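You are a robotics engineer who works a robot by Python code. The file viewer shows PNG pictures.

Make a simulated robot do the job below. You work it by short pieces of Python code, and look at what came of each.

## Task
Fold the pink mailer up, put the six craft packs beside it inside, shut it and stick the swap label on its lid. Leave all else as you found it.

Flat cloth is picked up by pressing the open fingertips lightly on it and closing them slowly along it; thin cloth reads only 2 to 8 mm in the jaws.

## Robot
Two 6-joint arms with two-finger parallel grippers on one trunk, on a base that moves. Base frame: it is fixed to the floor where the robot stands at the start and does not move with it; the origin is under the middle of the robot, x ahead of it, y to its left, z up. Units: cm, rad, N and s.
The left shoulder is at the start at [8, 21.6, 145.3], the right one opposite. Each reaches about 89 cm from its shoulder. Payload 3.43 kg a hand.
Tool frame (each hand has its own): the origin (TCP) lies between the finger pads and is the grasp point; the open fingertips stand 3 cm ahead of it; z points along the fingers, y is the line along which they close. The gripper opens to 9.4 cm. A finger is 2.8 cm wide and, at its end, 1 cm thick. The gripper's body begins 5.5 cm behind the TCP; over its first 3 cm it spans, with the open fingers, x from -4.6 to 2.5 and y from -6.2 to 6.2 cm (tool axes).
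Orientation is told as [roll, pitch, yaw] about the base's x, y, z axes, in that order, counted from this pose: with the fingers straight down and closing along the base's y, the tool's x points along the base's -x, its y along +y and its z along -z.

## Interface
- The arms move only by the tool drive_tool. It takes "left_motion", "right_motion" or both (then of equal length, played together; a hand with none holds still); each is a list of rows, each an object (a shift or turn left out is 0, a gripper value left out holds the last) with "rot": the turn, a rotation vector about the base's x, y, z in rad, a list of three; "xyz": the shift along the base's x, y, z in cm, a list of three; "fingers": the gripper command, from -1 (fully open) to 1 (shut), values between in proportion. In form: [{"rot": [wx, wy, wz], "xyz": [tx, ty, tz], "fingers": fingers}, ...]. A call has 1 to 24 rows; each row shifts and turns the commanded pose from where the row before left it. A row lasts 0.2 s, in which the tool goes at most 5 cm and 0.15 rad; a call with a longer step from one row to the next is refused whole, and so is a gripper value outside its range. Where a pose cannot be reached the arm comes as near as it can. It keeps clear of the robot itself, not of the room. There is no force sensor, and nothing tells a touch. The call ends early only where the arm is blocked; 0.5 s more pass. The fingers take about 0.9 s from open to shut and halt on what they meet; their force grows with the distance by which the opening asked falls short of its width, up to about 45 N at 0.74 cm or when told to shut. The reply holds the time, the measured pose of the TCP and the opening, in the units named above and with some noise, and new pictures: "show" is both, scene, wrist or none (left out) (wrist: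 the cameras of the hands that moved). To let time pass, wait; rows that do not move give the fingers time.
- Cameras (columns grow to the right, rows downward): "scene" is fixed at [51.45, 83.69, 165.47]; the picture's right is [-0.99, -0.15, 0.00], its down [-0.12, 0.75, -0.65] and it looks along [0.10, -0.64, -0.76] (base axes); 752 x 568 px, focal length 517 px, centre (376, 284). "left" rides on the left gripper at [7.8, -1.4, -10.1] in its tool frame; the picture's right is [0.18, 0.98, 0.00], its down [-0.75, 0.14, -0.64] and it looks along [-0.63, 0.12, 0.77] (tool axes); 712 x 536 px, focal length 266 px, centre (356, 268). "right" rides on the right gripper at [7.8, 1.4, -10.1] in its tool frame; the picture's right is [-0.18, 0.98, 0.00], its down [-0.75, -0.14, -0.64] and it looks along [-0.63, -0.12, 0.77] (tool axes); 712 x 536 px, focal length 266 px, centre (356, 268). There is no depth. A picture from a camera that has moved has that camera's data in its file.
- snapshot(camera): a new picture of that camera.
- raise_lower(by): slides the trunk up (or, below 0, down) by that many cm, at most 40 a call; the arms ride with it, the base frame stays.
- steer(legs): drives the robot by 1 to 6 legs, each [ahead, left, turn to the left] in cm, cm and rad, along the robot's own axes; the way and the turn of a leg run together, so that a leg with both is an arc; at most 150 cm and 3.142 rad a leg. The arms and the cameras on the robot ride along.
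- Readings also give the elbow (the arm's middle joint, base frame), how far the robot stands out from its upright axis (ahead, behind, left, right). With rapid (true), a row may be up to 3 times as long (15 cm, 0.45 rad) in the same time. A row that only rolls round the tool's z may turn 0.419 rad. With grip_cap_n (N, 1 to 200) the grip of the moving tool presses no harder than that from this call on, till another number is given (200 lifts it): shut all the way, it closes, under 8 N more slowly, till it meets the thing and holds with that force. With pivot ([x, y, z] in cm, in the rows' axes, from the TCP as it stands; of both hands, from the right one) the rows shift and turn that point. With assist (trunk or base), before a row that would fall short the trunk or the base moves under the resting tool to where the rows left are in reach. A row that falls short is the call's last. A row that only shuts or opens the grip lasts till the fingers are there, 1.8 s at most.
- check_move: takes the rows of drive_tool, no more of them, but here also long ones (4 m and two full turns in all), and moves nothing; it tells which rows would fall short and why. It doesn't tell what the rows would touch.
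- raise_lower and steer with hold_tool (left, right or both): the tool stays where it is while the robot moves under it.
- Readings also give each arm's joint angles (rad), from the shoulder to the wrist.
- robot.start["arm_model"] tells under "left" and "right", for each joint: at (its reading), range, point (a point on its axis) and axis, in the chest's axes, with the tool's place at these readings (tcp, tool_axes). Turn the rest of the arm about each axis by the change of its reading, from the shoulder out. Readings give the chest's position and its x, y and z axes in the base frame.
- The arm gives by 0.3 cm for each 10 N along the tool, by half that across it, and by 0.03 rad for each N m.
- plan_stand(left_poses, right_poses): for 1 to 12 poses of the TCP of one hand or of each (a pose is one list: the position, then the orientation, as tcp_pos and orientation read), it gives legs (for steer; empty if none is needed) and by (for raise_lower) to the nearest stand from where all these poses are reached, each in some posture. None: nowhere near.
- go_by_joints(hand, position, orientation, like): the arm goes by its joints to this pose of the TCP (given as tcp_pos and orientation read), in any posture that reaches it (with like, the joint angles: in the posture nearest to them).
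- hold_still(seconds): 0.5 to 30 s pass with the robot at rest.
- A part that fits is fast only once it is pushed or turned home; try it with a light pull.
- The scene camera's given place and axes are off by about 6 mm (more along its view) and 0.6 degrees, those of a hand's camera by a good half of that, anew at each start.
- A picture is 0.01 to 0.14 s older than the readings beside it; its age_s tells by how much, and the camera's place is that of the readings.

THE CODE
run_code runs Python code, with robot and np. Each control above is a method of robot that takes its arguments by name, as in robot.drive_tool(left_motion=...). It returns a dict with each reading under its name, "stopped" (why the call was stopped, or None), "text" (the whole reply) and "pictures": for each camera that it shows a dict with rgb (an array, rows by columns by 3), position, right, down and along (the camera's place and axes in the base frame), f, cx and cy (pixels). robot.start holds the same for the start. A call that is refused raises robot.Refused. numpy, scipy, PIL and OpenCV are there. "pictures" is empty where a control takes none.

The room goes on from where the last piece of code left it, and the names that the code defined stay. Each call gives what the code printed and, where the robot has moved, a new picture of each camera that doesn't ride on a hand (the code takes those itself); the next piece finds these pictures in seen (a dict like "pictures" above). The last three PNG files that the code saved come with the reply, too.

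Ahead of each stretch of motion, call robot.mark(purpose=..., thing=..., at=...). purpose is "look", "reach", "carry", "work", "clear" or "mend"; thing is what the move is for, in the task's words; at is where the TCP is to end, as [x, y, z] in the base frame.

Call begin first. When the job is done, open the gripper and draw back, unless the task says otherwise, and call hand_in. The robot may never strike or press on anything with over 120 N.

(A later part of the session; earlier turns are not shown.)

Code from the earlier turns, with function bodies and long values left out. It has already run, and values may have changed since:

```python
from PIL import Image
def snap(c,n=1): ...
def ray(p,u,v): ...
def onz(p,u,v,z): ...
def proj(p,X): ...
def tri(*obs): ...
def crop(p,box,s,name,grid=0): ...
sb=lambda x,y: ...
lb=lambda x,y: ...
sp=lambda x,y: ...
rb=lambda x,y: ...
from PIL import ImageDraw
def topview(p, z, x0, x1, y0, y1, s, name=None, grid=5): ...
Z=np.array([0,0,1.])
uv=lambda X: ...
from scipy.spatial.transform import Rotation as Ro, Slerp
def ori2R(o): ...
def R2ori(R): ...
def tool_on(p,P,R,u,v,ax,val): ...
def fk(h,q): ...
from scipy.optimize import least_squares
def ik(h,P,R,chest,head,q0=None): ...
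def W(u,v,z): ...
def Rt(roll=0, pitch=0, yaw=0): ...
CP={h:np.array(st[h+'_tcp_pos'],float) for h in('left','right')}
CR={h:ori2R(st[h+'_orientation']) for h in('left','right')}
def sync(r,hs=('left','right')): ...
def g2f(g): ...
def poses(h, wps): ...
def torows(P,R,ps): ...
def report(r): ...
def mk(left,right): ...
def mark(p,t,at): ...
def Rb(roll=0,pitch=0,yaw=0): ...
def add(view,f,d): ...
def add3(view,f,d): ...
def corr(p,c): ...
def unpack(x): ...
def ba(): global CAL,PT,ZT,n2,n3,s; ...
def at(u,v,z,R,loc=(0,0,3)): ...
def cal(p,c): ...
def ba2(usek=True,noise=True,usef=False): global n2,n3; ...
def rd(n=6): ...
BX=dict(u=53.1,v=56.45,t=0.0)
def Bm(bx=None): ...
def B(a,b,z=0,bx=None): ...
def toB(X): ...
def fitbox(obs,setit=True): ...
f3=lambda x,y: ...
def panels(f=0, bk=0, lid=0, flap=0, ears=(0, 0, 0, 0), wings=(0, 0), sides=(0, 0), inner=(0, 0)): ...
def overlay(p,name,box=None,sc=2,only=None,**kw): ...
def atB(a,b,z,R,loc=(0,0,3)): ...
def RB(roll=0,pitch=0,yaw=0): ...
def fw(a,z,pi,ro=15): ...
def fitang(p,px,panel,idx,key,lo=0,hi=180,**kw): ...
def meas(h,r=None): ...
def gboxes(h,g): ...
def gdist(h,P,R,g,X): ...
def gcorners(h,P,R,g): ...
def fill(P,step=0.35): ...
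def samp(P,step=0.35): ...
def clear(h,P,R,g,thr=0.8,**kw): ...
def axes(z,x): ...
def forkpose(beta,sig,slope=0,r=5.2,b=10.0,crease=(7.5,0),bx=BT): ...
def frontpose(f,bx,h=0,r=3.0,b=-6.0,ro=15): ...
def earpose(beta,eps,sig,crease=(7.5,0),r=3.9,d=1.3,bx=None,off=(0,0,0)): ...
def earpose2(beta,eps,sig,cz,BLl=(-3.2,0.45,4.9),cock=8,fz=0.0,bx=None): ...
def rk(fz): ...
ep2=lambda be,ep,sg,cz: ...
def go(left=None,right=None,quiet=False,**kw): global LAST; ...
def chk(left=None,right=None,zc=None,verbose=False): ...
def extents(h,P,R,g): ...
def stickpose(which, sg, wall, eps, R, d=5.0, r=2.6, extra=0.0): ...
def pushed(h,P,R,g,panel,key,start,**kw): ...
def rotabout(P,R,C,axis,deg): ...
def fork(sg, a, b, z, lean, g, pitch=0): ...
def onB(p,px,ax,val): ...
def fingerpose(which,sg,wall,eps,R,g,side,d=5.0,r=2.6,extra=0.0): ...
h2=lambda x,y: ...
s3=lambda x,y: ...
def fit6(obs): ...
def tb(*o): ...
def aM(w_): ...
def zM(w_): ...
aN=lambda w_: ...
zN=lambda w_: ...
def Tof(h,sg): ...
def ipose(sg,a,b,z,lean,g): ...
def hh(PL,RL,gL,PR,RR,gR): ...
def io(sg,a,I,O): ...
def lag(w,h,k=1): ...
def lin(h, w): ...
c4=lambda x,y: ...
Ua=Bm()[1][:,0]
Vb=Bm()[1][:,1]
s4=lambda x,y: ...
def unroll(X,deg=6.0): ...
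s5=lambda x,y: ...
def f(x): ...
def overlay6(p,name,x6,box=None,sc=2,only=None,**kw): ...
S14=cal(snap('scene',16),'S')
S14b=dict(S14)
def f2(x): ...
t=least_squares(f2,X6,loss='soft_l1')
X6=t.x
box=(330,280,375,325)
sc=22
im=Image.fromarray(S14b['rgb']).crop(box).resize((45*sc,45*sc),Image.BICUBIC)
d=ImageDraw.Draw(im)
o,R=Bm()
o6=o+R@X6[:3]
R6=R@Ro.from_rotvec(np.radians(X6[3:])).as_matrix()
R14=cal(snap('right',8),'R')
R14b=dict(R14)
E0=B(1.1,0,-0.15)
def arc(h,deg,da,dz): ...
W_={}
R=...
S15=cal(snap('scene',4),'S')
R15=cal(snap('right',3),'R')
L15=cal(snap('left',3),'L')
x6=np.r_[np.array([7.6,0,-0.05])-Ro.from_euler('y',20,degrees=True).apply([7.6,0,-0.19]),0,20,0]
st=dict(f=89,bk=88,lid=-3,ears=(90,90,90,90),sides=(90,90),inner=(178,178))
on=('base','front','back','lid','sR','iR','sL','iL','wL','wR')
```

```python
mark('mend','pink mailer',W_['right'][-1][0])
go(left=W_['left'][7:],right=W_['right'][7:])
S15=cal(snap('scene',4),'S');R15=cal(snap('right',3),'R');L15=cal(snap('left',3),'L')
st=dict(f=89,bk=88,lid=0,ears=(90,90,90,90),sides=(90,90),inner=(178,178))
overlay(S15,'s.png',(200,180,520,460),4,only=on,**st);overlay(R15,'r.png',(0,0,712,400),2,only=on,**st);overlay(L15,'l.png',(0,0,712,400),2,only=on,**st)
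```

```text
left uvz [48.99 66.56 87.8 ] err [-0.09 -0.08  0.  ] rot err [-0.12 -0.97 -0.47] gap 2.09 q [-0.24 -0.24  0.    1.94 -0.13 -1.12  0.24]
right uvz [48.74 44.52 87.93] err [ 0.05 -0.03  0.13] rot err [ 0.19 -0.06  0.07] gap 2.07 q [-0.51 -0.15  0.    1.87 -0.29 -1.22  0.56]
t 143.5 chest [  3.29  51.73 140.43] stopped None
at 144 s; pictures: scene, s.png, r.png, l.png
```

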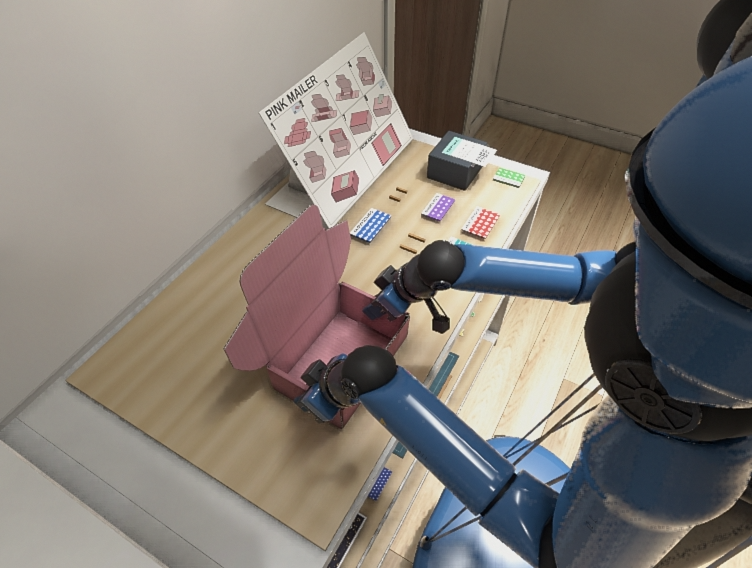

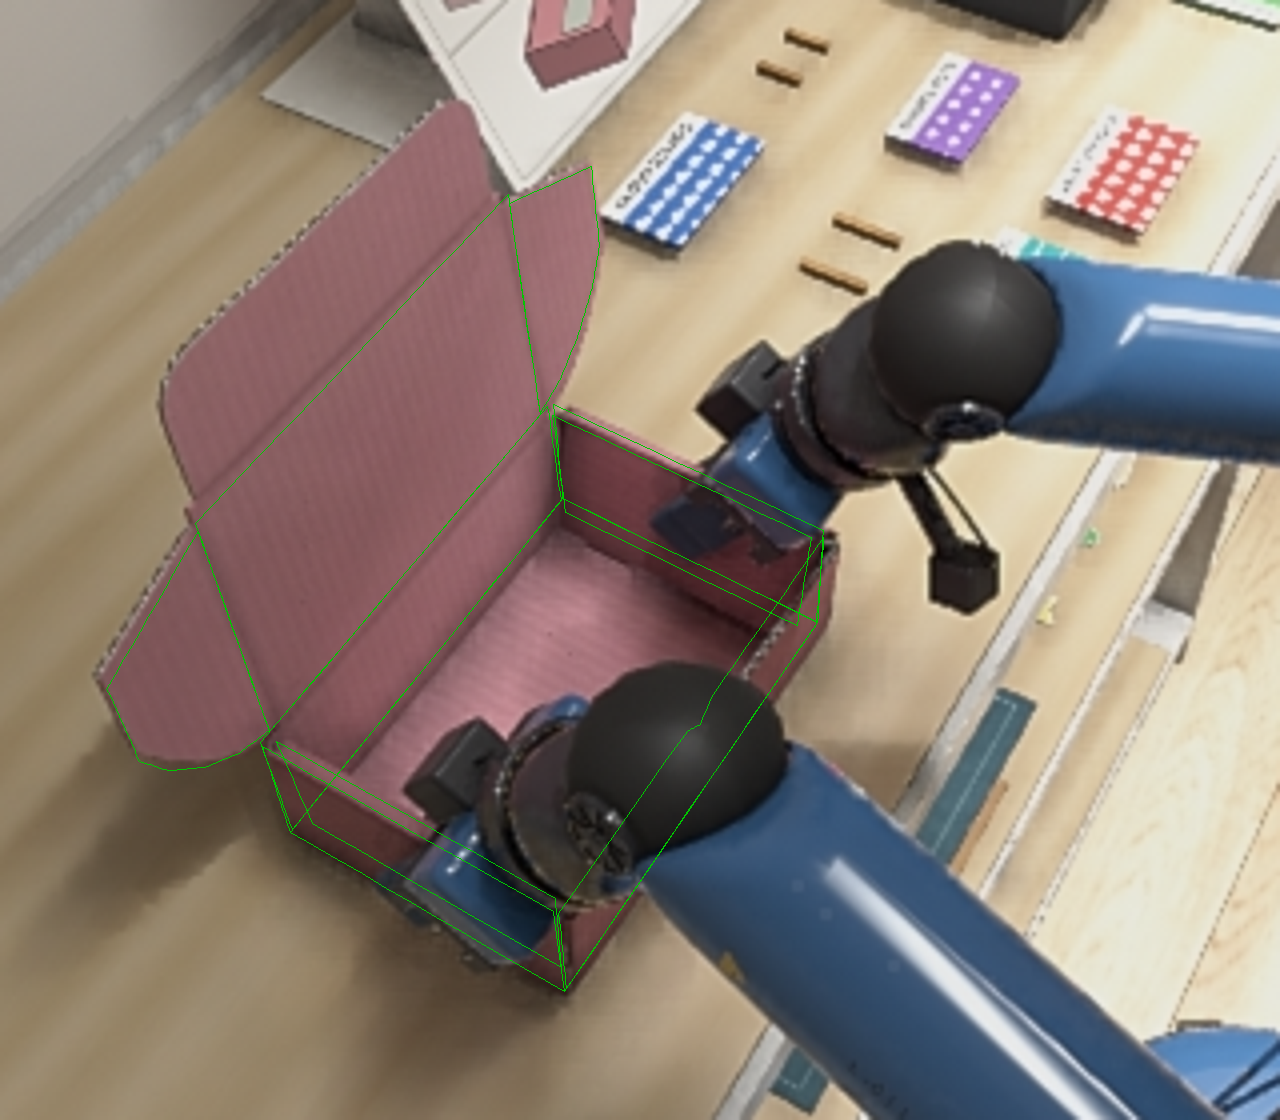

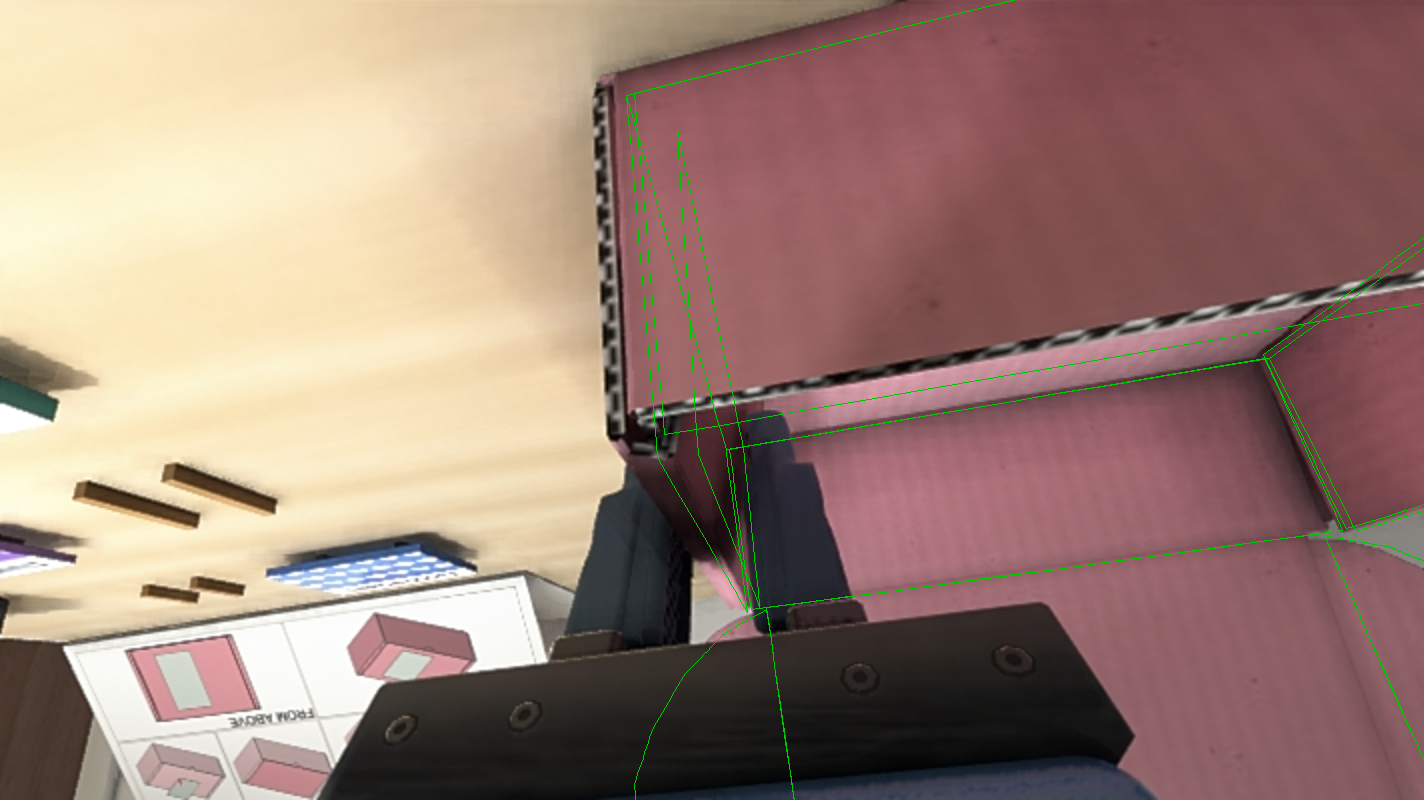

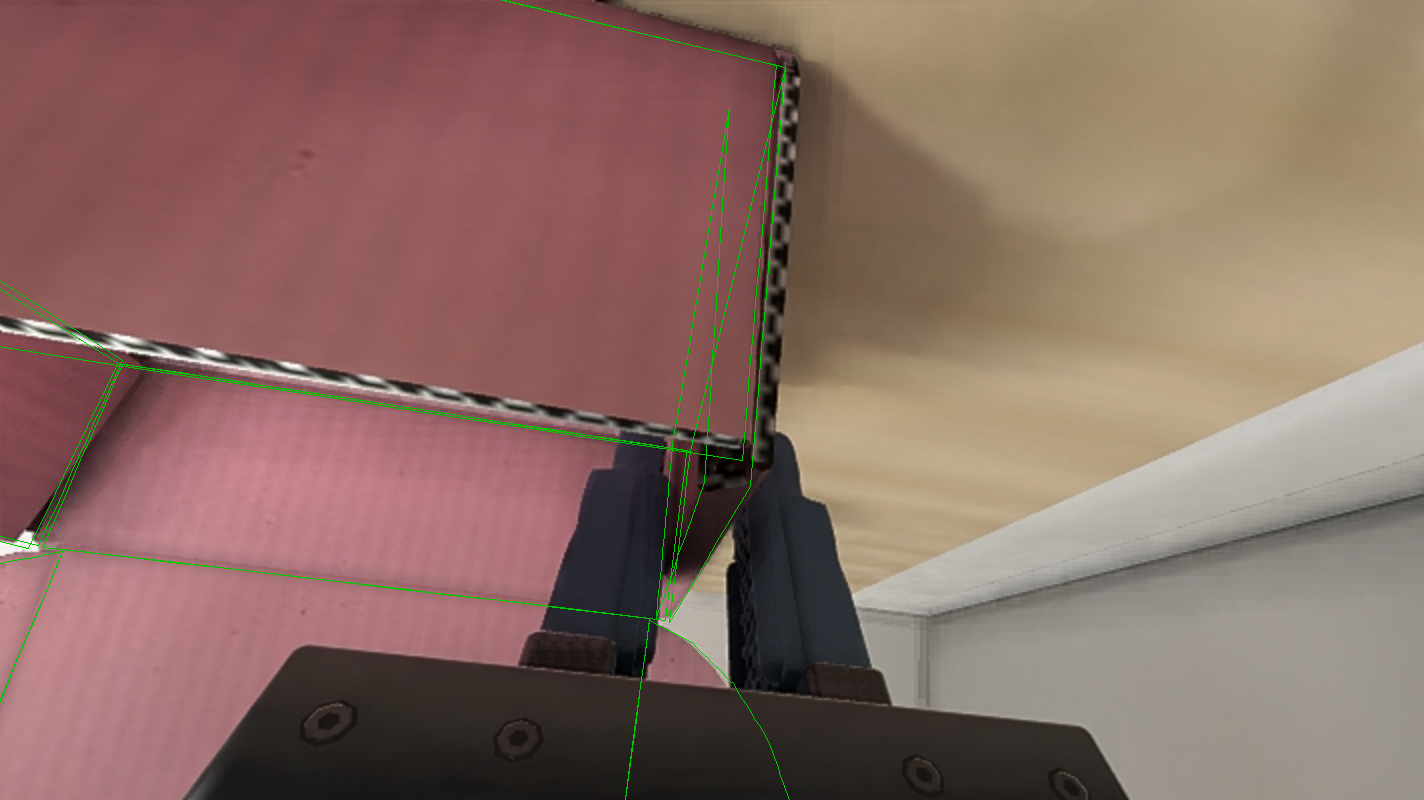

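```python
R15=cal(snap('right',10),'R');L15=cal(snap('left',10),'L')
def gam(p,g=0.55):
    q=dict(p);q['rgb']=np.clip((p['rgb']/255.)**g*255,0,255).astype(np.uint8);return q
crop(gam(R15),(290,190,390,270),11,'r.png',10);crop(gam(L15),(310,200,410,280),11,'l.png',10)
obs=[(R15,(-7.68,-11.38,-0.15),h2(597,78)),(L15,(-7.68,11.38,-0.15),h2(797,50)),(S15,(-7.68,11.38,-0.15),s4(567,996)),(S15,(-7.68,-11.38,-0.15),s4(827,624)),(S15,(7.6,11.38,-0.15),s4(287,834))]
fitbox(obs,False);print(BX)
```

```text
box [50.77 55.34 -1.22] res [ 5.  -0.4 -1.5 -0.2  0.1  0.2 -0.5 -0.4  0.4 -0.2]
{'u': 50.82, 'v': 55.46, 't': -1.0}
at 144 s; pictures: r.png, l.png
```

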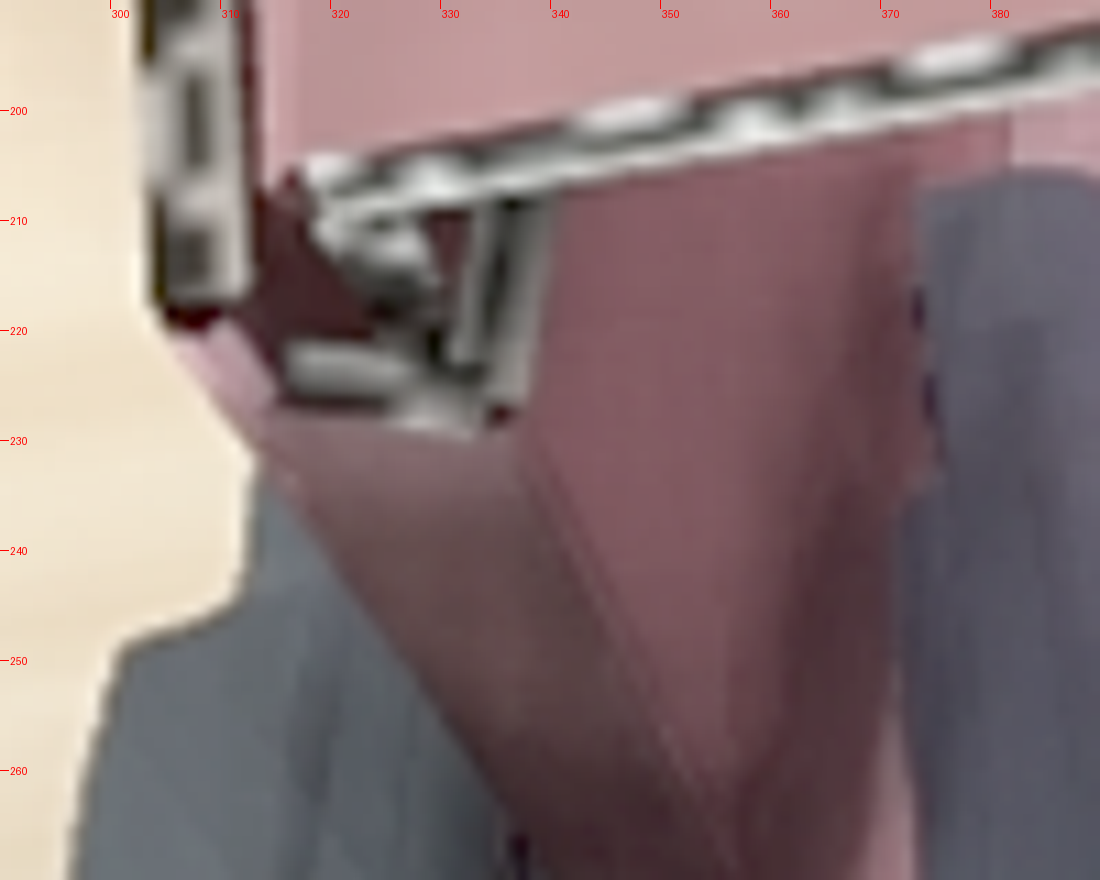

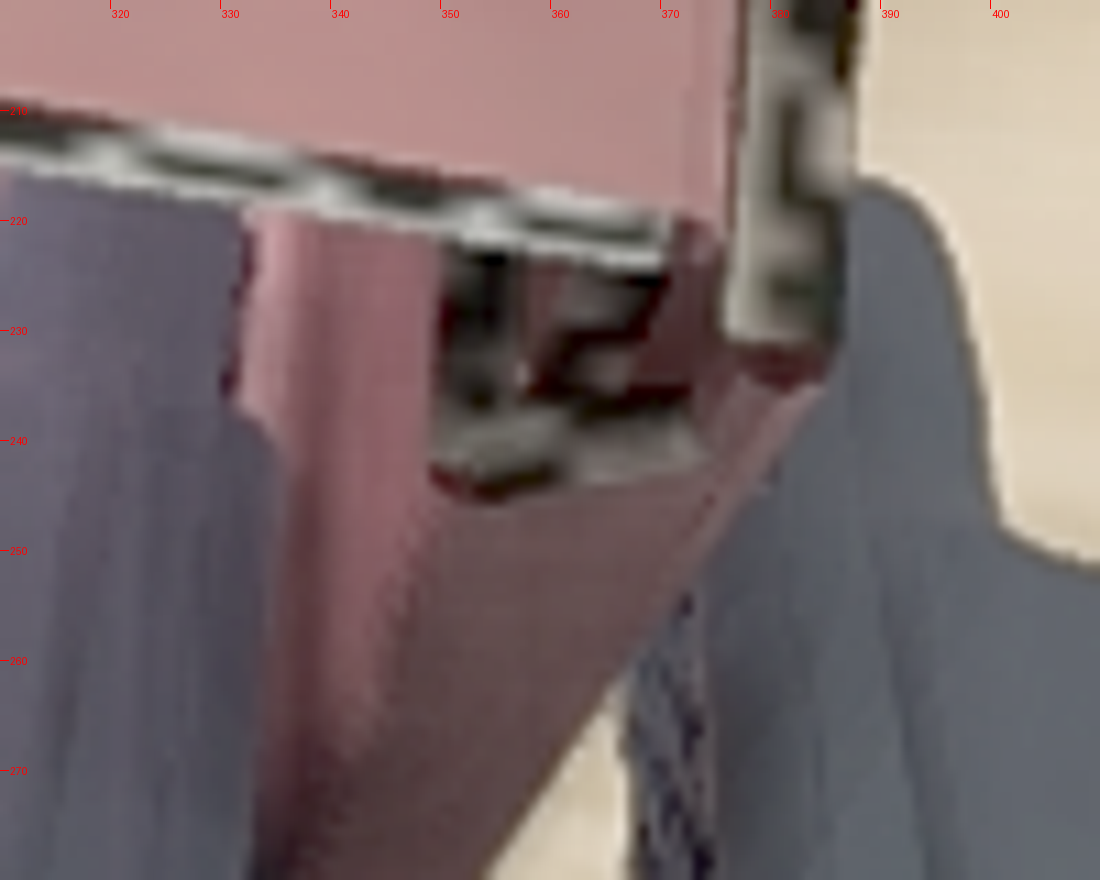

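```python
RP=RB(0,-33,0)
wl=[(None,None,0,1)]
wr=[(None,None,2.1,2),(atB(3.0,-10.95,2.25,RP),RP,2.1,3),(None,None,0,4)]
print(clear('right',wr[1][0],RP,1.3,0.8,f=85,bk=87,ears=(90,)*4,sides=(90,90),inner=(180,180)),extents('right',wr[1][0],RP,1.3))
mark('work','right inner wall of the pink mailer',wr[1][0])
go(left=wl,right=wr)
R16=cal(snap('right',8),'R');S16=cal(snap('scene',4),'S')
crop(gam(R16,0.7),(200,100,500,360),4,'r.png',20);crop(gam(S16,0.7),(310,250,450,370),8,'s.png',10)
```

```text
['eFR-f+1 0.8', 'eFR-f-1 0.6', 'eBR-f+1 0.7', 'eBR-f-1 0.5', 'sR-f-1 0.4', 'sR-body 0.6', 'iR-f+1 0.3', 'iR-body 0.7'] low 1.6 f+10, vmax 49.9 body6
left uvz [49.08 66.54 87.68] err [-0.01 -0.11 -0.12] rot err [-0.11 -0.75  0.51] gap 1.27 q [-0.24 -0.24  0.    1.94 -0.14 -1.13  0.26]
right uvz [51.84 44.62 85.88] err [-0.15  0.13  0.03] rot err [0.29 0.05 0.47] gap 1.27 q [-0.46 -0.08  0.    1.74 -0.26 -1.15  0.51]
t 146.4 chest [  3.31  51.74 140.43] stopped None
at 146 s; pictures: scene, r.png, s.png
```

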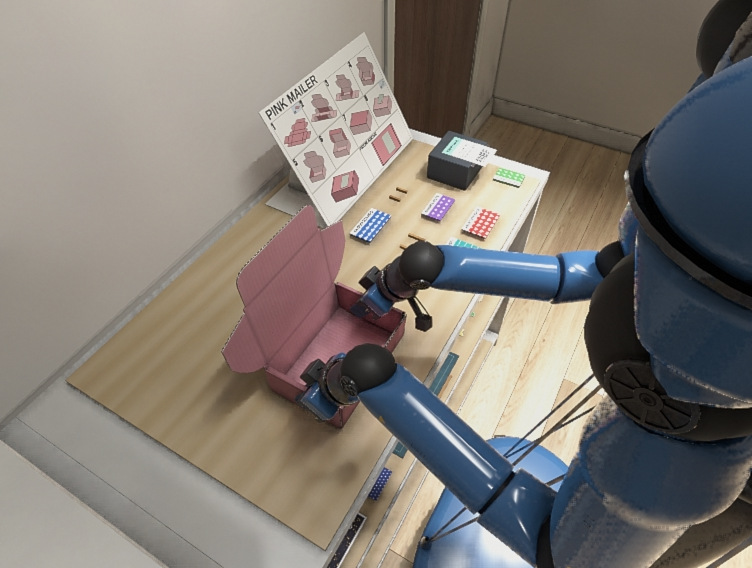

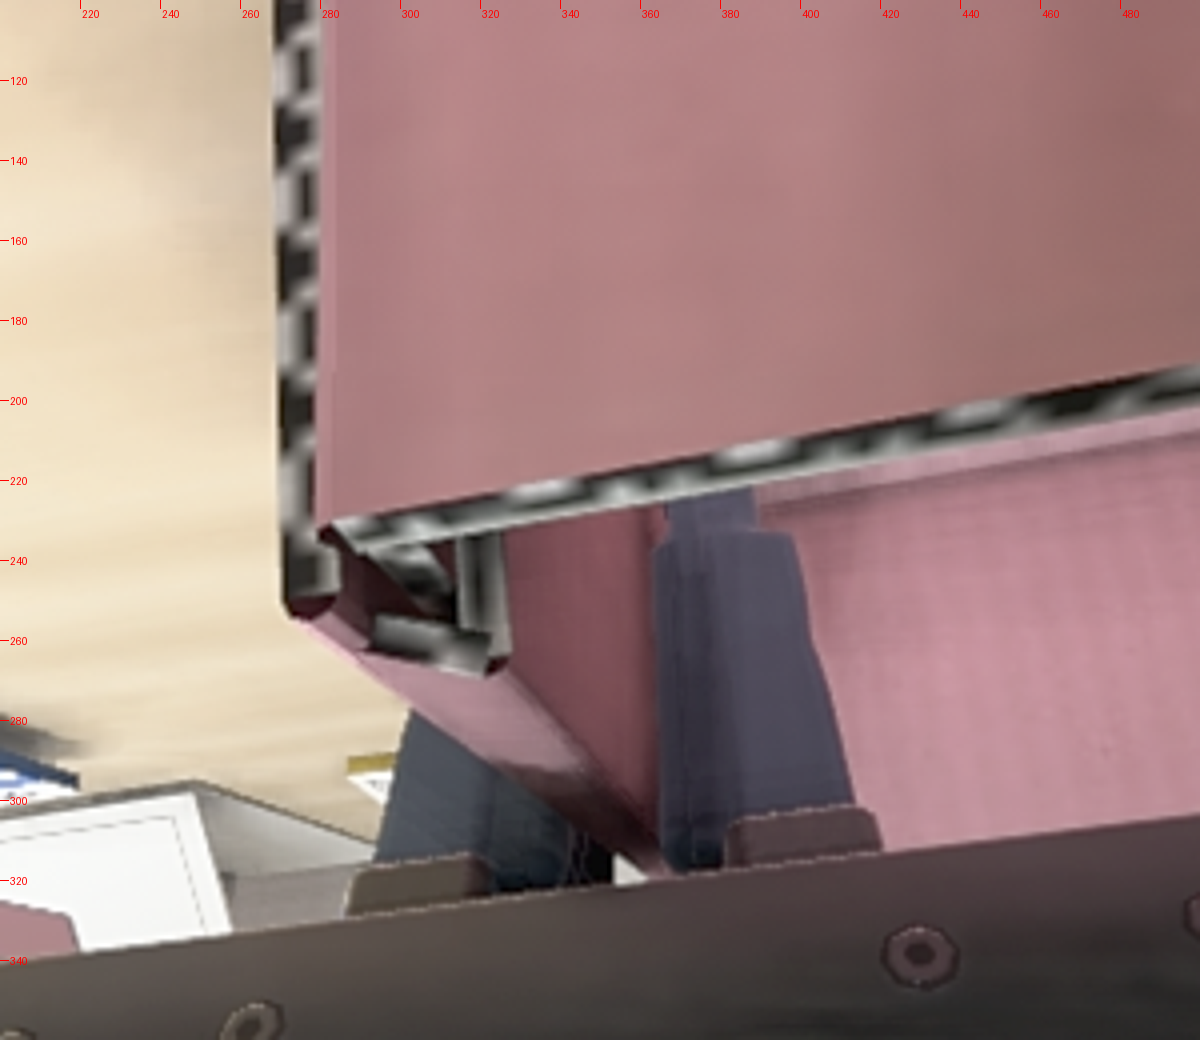

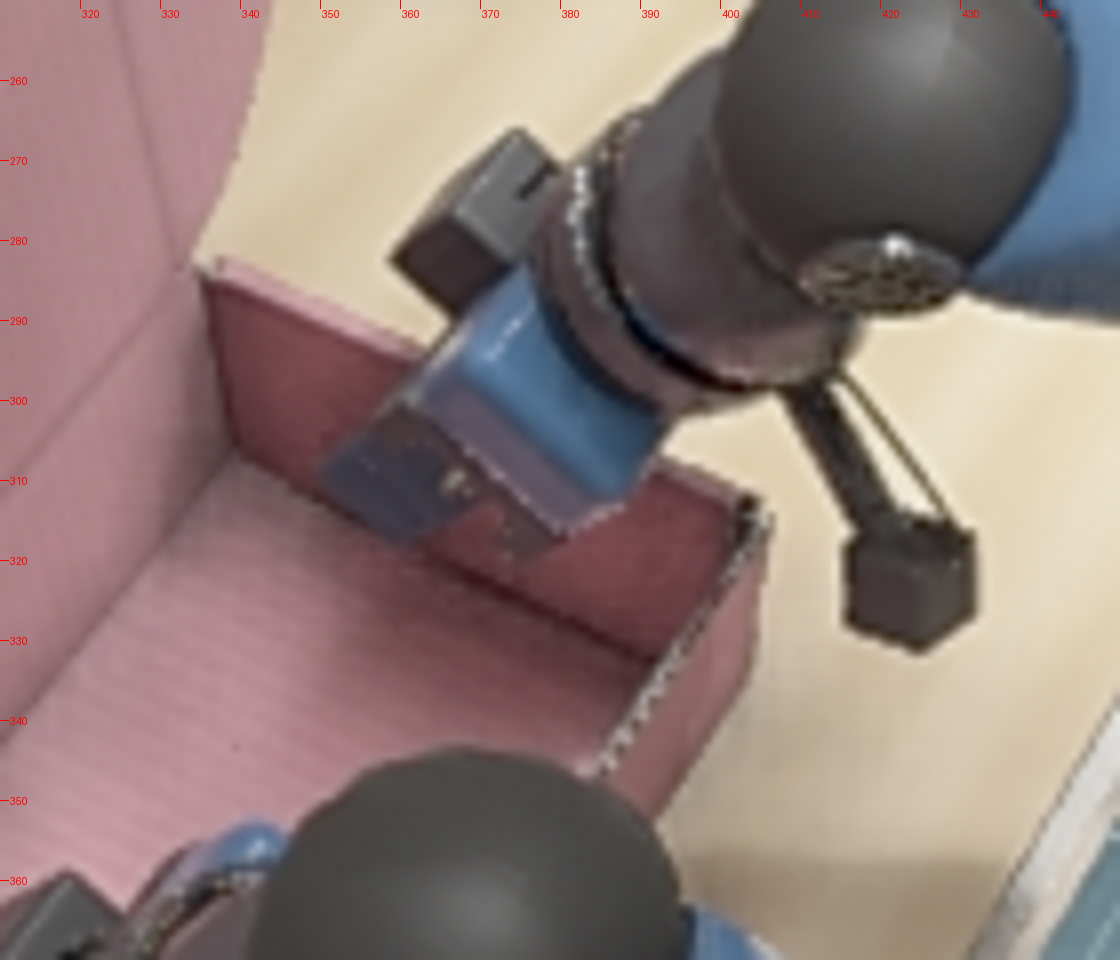

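```python
wr=[(None,None,0,2),(atB(3.0,-10.95,0.6,RP),RP,0,5),(None,None,0,1)]
mark('work','top of the right inner wall of the pink mailer',wr[1][0])
r=go(right=wr,grip_cap_n=12)
P,R=meas('right');print('tip',toB(P+R@[0,0,3]).round(2),'palm edge',toB(P+R@[2.5,0,-5.5]).round(2))
R16=cal(snap('right',8),'R');S16=cal(snap('scene',4),'S')
crop(gam(R16,0.7),(200,100,500,360),4,'r.png',20);crop(gam(S16,0.7),(310,250,450,370),8,'s.png',10)
```

```text
left uvz [49.02 66.55 87.7 ] err [-0.06 -0.1  -0.1 ] rot err [-0.01 -0.58  0.8 ] gap 1.27 q [-0.24 -0.23  0.    1.94 -0.14 -1.13  0.26]
right uvz [51.96 44.5  85.24] err [-0.03  0.01  1.04] rot err [0.29 0.05 0.59] gap 1.41 q [-0.45 -0.07  0.    1.71 -0.27 -1.12  0.51]
t 148.1 chest [  3.08  51.78 140.51] stopped None
tip [  2.97 -10.91   1.64] palm edge [ -3.75 -11.01   7.42]
at 149 s; pictures: scene, r.png, s.png
```

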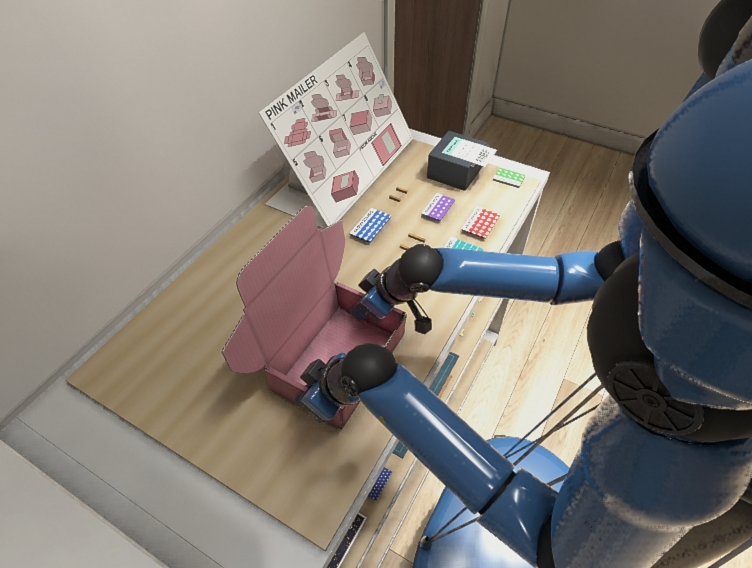

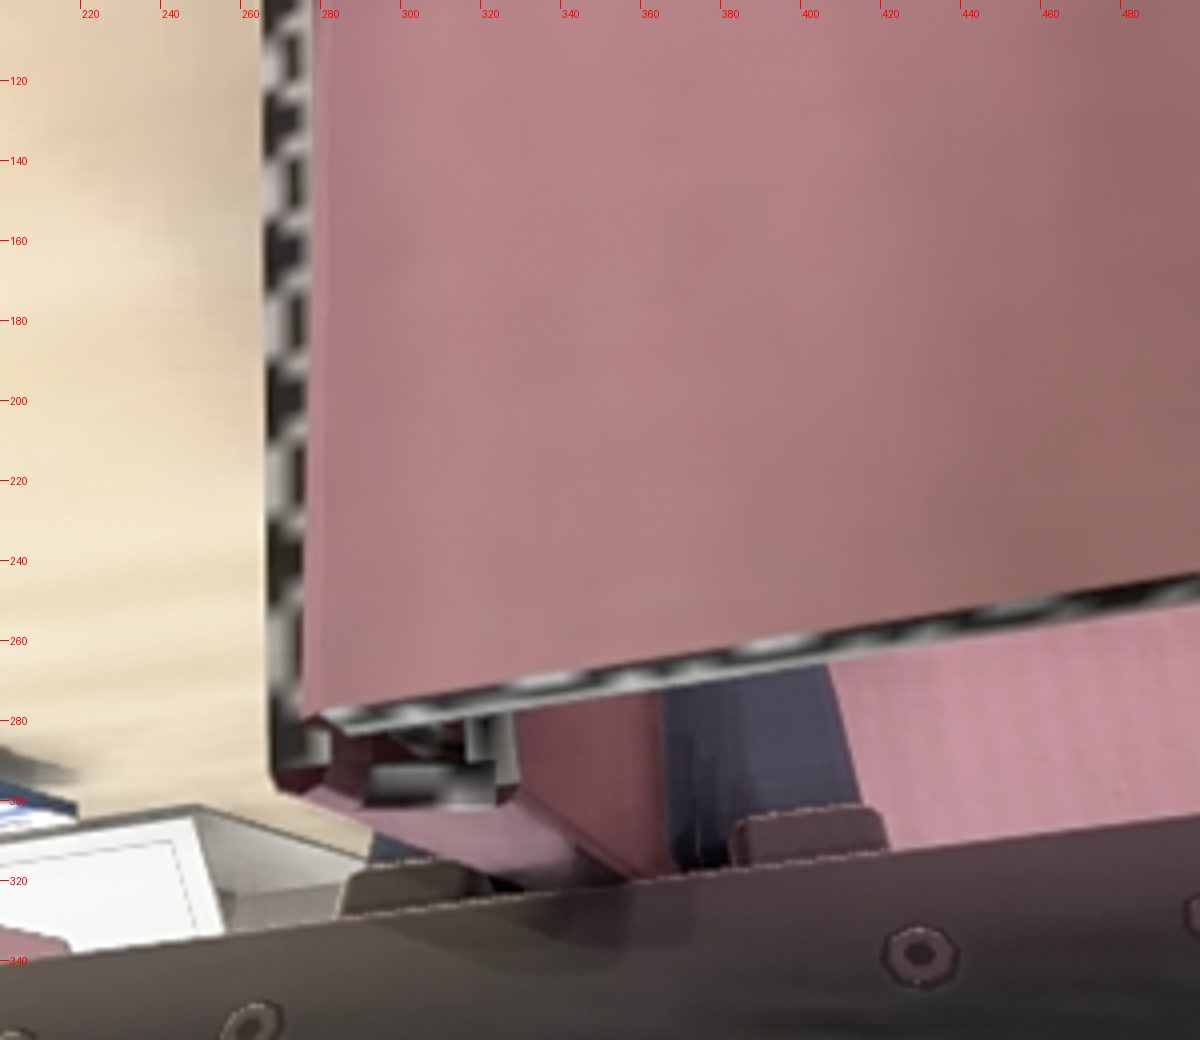

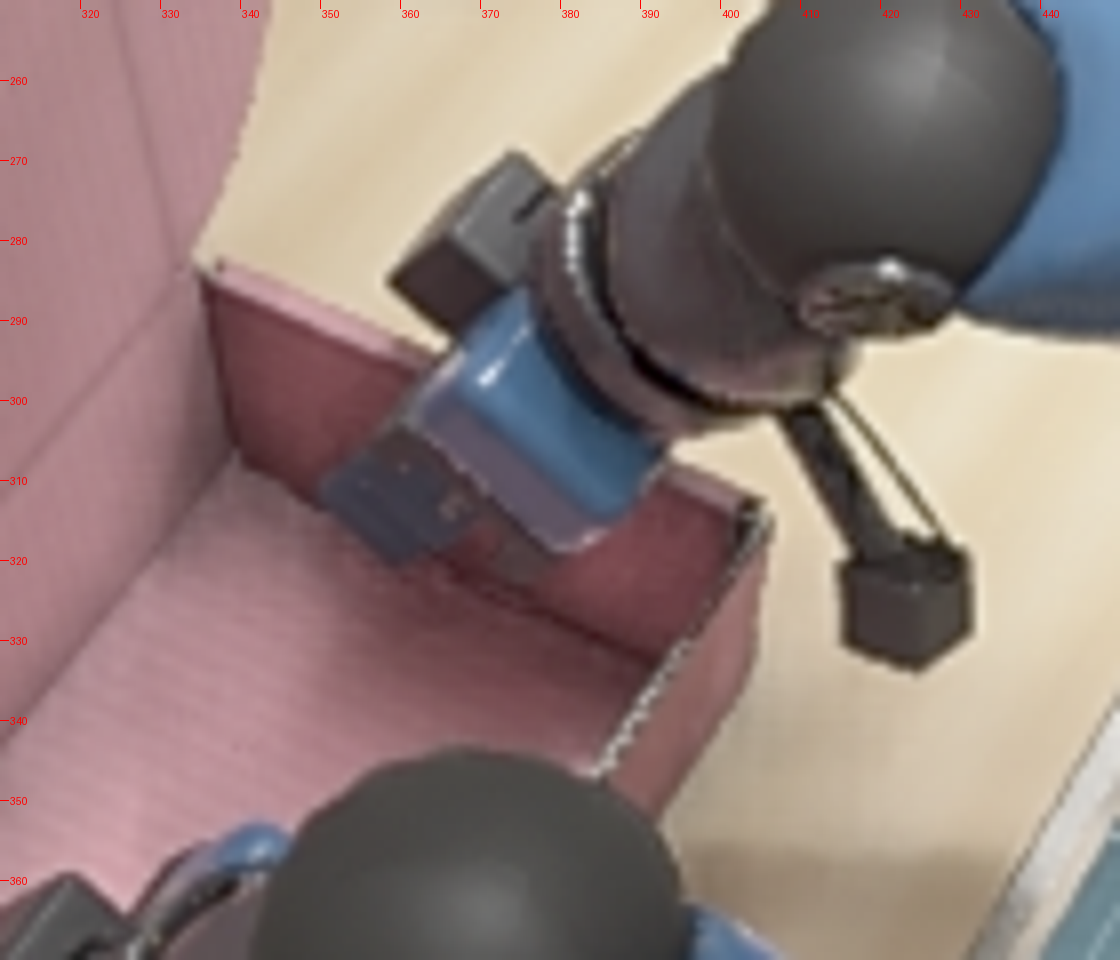

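```python
mark('work','right inner wall of the pink mailer',CP['right'])
r=go(right=[(None,None,0,3)],grip_cap_n=200)
P,R=meas('right');print('palm edge',toB(P+R@[2.5,0,-5.5]).round(2))
R16=cal(snap('right',8),'R');crop(gam(R16,0.7),(200,200,420,340),5,'r0.png',20)
r=go(right=[(None,None,3.0,3),(atB(3.0,-10.95,2.5,RP),RP,3.0,3)])
R16=cal(snap('right',8),'R');S16=cal(snap('scene',4),'S')
crop(gam(R16,0.7),(200,100,500,360),4,'r.png',20);crop(gam(S16,0.7),(310,250,450,370),8,'s.png',10)
```

```text
left uvz [49.   66.5  87.79] err [-0.08 -0.14 -0.01] rot err [-0.1  -0.57  0.74] gap 1.27 q [-0.24 -0.23  0.    1.94 -0.14 -1.13  0.26]
right uvz [51.97 44.6  85.13] err [-0.02  0.11  0.93] rot err [0.25 0.34 0.61] gap 1.31 q [-0.45 -0.07  0.    1.7  -0.26 -1.13  0.51]
t 149.2 chest [  3.06  51.79 140.5 ] stopped None
palm edge [ -3.73 -10.91   7.33]
left uvz [48.98 66.5  87.78] err [-0.1  -0.14 -0.02] rot err [-0.01 -0.52  0.06] gap 1.26 q [-0.24 -0.24  0.    1.94 -0.13 -1.13  0.24]
right uvz [51.93 44.29 85.96] err [-0.07 -0.2  -0.14] rot err [ 0.15  0.4  -0.02] gap 2.98 q [-0.46 -0.07  0.    1.74 -0.27 -1.16  0.52]
t 151.3 chest [  3.27  51.76 140.37] stopped None
at 151 s; pictures: scene, r0.png, r.png, s.png
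```

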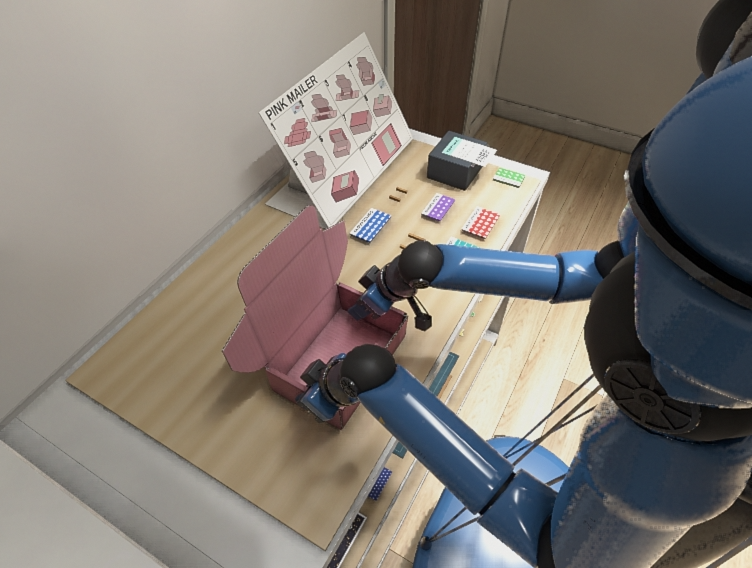

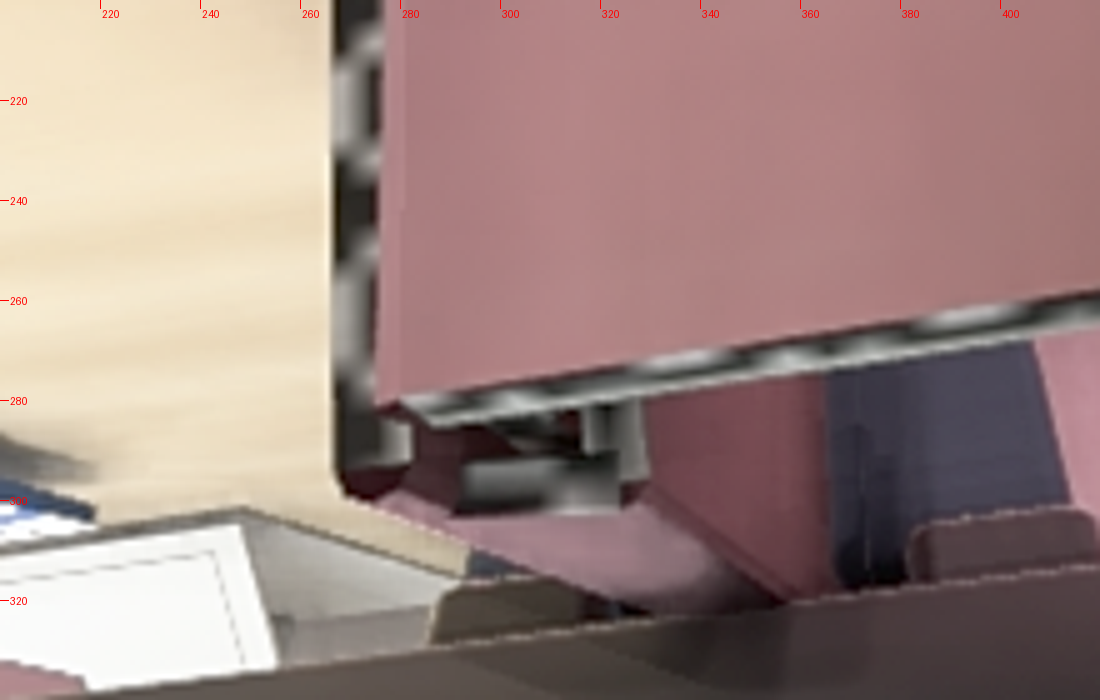

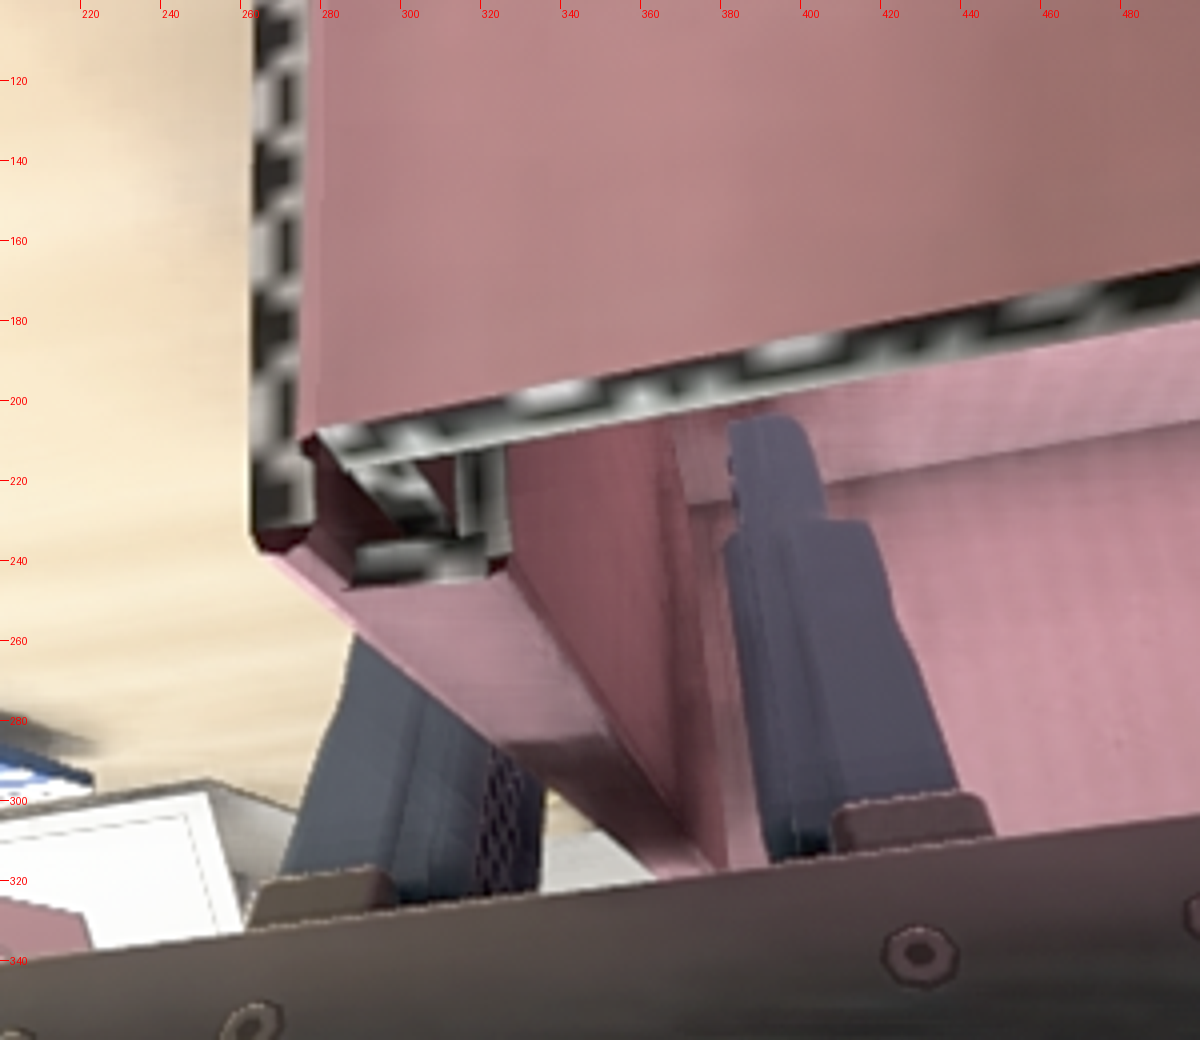

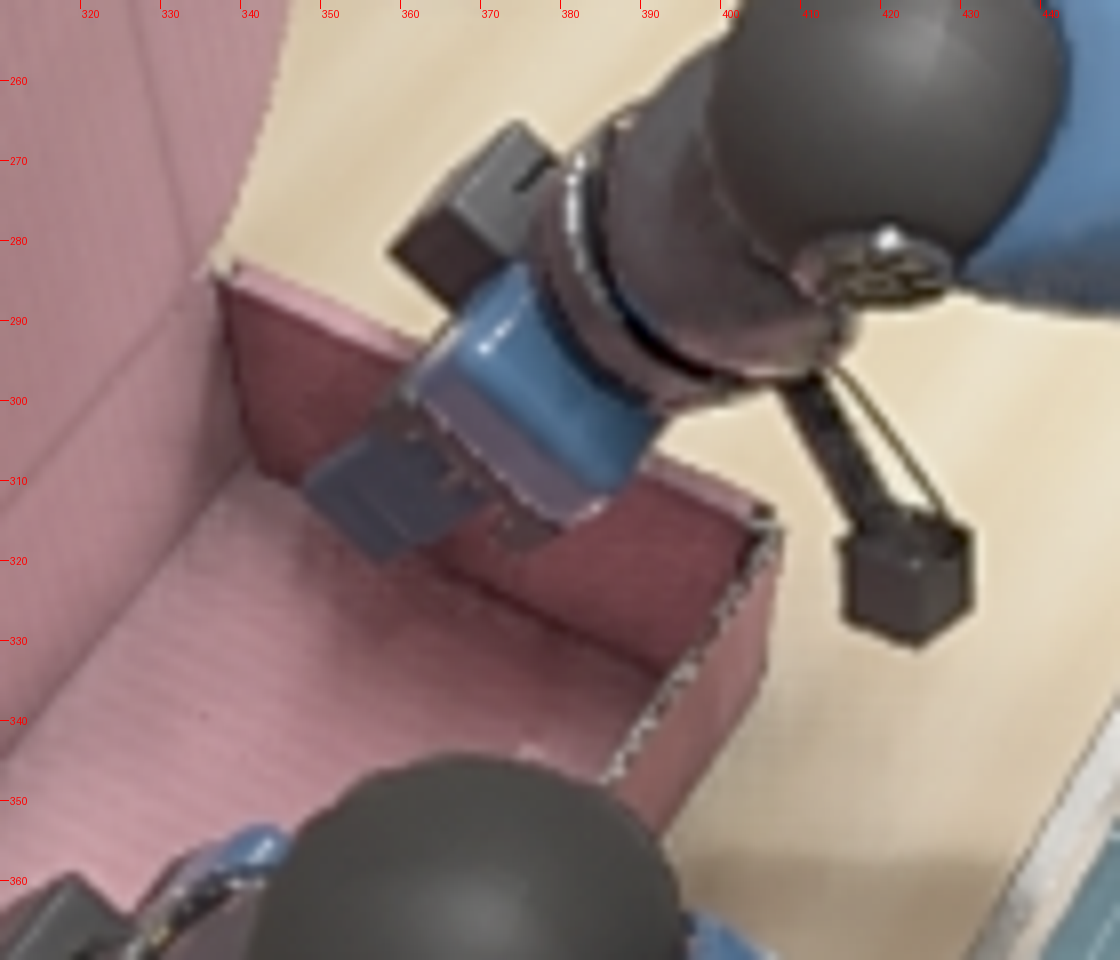

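```python
wr=[(None,None,0,1)]
wl=[(None,None,0,1),(None,None,2.1,3),(atB(3.0,11.1,2.25,RP),RP,2.1,3),(None,None,0,4)]
mark('work','left inner wall of the pink mailer',wl[2][0])
go(left=wl,right=wr)
L16=cal(snap('left',8),'L');crop(gam(L16,0.7),(280,160,500,340),5,'l0.png',20)
wl=[(None,None,0,2),(atB(3.0,11.1,0.65,RP),RP,0,5),(None,None,0,1)]
mark('work','top of the left inner wall of the pink mailer',wl[1][0])
go(left=wl,grip_cap_n=12)
P,R=meas('left');print('palm edge',toB(P+R@[2.5,0,-5.5]).round(2))
go(left=[(None,None,0,3)],grip_cap_n=200)
P,R=meas('left');print('palm edge',toB(P+R@[2.5,0,-5.5]).round(2))
L16=cal(snap('left',8),'L');crop(gam(L16,0.7),(280,160,500,340),5,'l1.png',20)
```

```text
left uvz [52.19 66.5  85.88] err [-0.19 -0.04  0.03] rot err [-0.07 -0.86 -0.38] gap 1.28 q [-0.21 -0.15  0.    1.8  -0.12 -1.07  0.22]
right uvz [52.01 44.43 85.98] err [ 0.02 -0.06 -0.12] rot err [ 0.1   0.34 -0.51] gap 1.29 q [-0.46 -0.07  0.    1.73 -0.28 -1.16  0.53]
t 155.3 chest [  3.27  51.75 140.38] stopped None
left uvz [52.21 66.46 85.19] err [-0.17 -0.07  0.94] rot err [-0.26 -0.91 -0.56] gap 1.36 q [-0.21 -0.14  0.    1.77 -0.11 -1.05  0.21]
right uvz [51.96 44.42 86.01] err [-0.03 -0.07 -0.09] rot err [ 0.01  0.23 -0.86] gap 1.29 q [-0.46 -0.07  0.    1.73 -0.28 -1.16  0.53]
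t 157.0 chest [  3.01  51.67 140.36] stopped None
palm edge [-3.95 11.09  7.28]
left uvz [52.21 66.52 85.13] err [-0.17 -0.02  0.88] rot err [-0.01 -0.52 -0.57] gap 1.3 q [-0.21 -0.14  0.    1.77 -0.12 -1.06  0.22]
right uvz [51.9  44.46 86.14] err [-0.09 -0.02  0.04] rot err [ 0.01  0.23 -0.86] gap 1.29 q [-0.46 -0.07  0.    1.73 -0.28 -1.16  0.53]
t 157.7 chest [  3.01  51.67 140.34] stopped None
palm edge [-3.92 11.13  7.25]
at 158 s; pictures: scene, l0.png, l1.png
```

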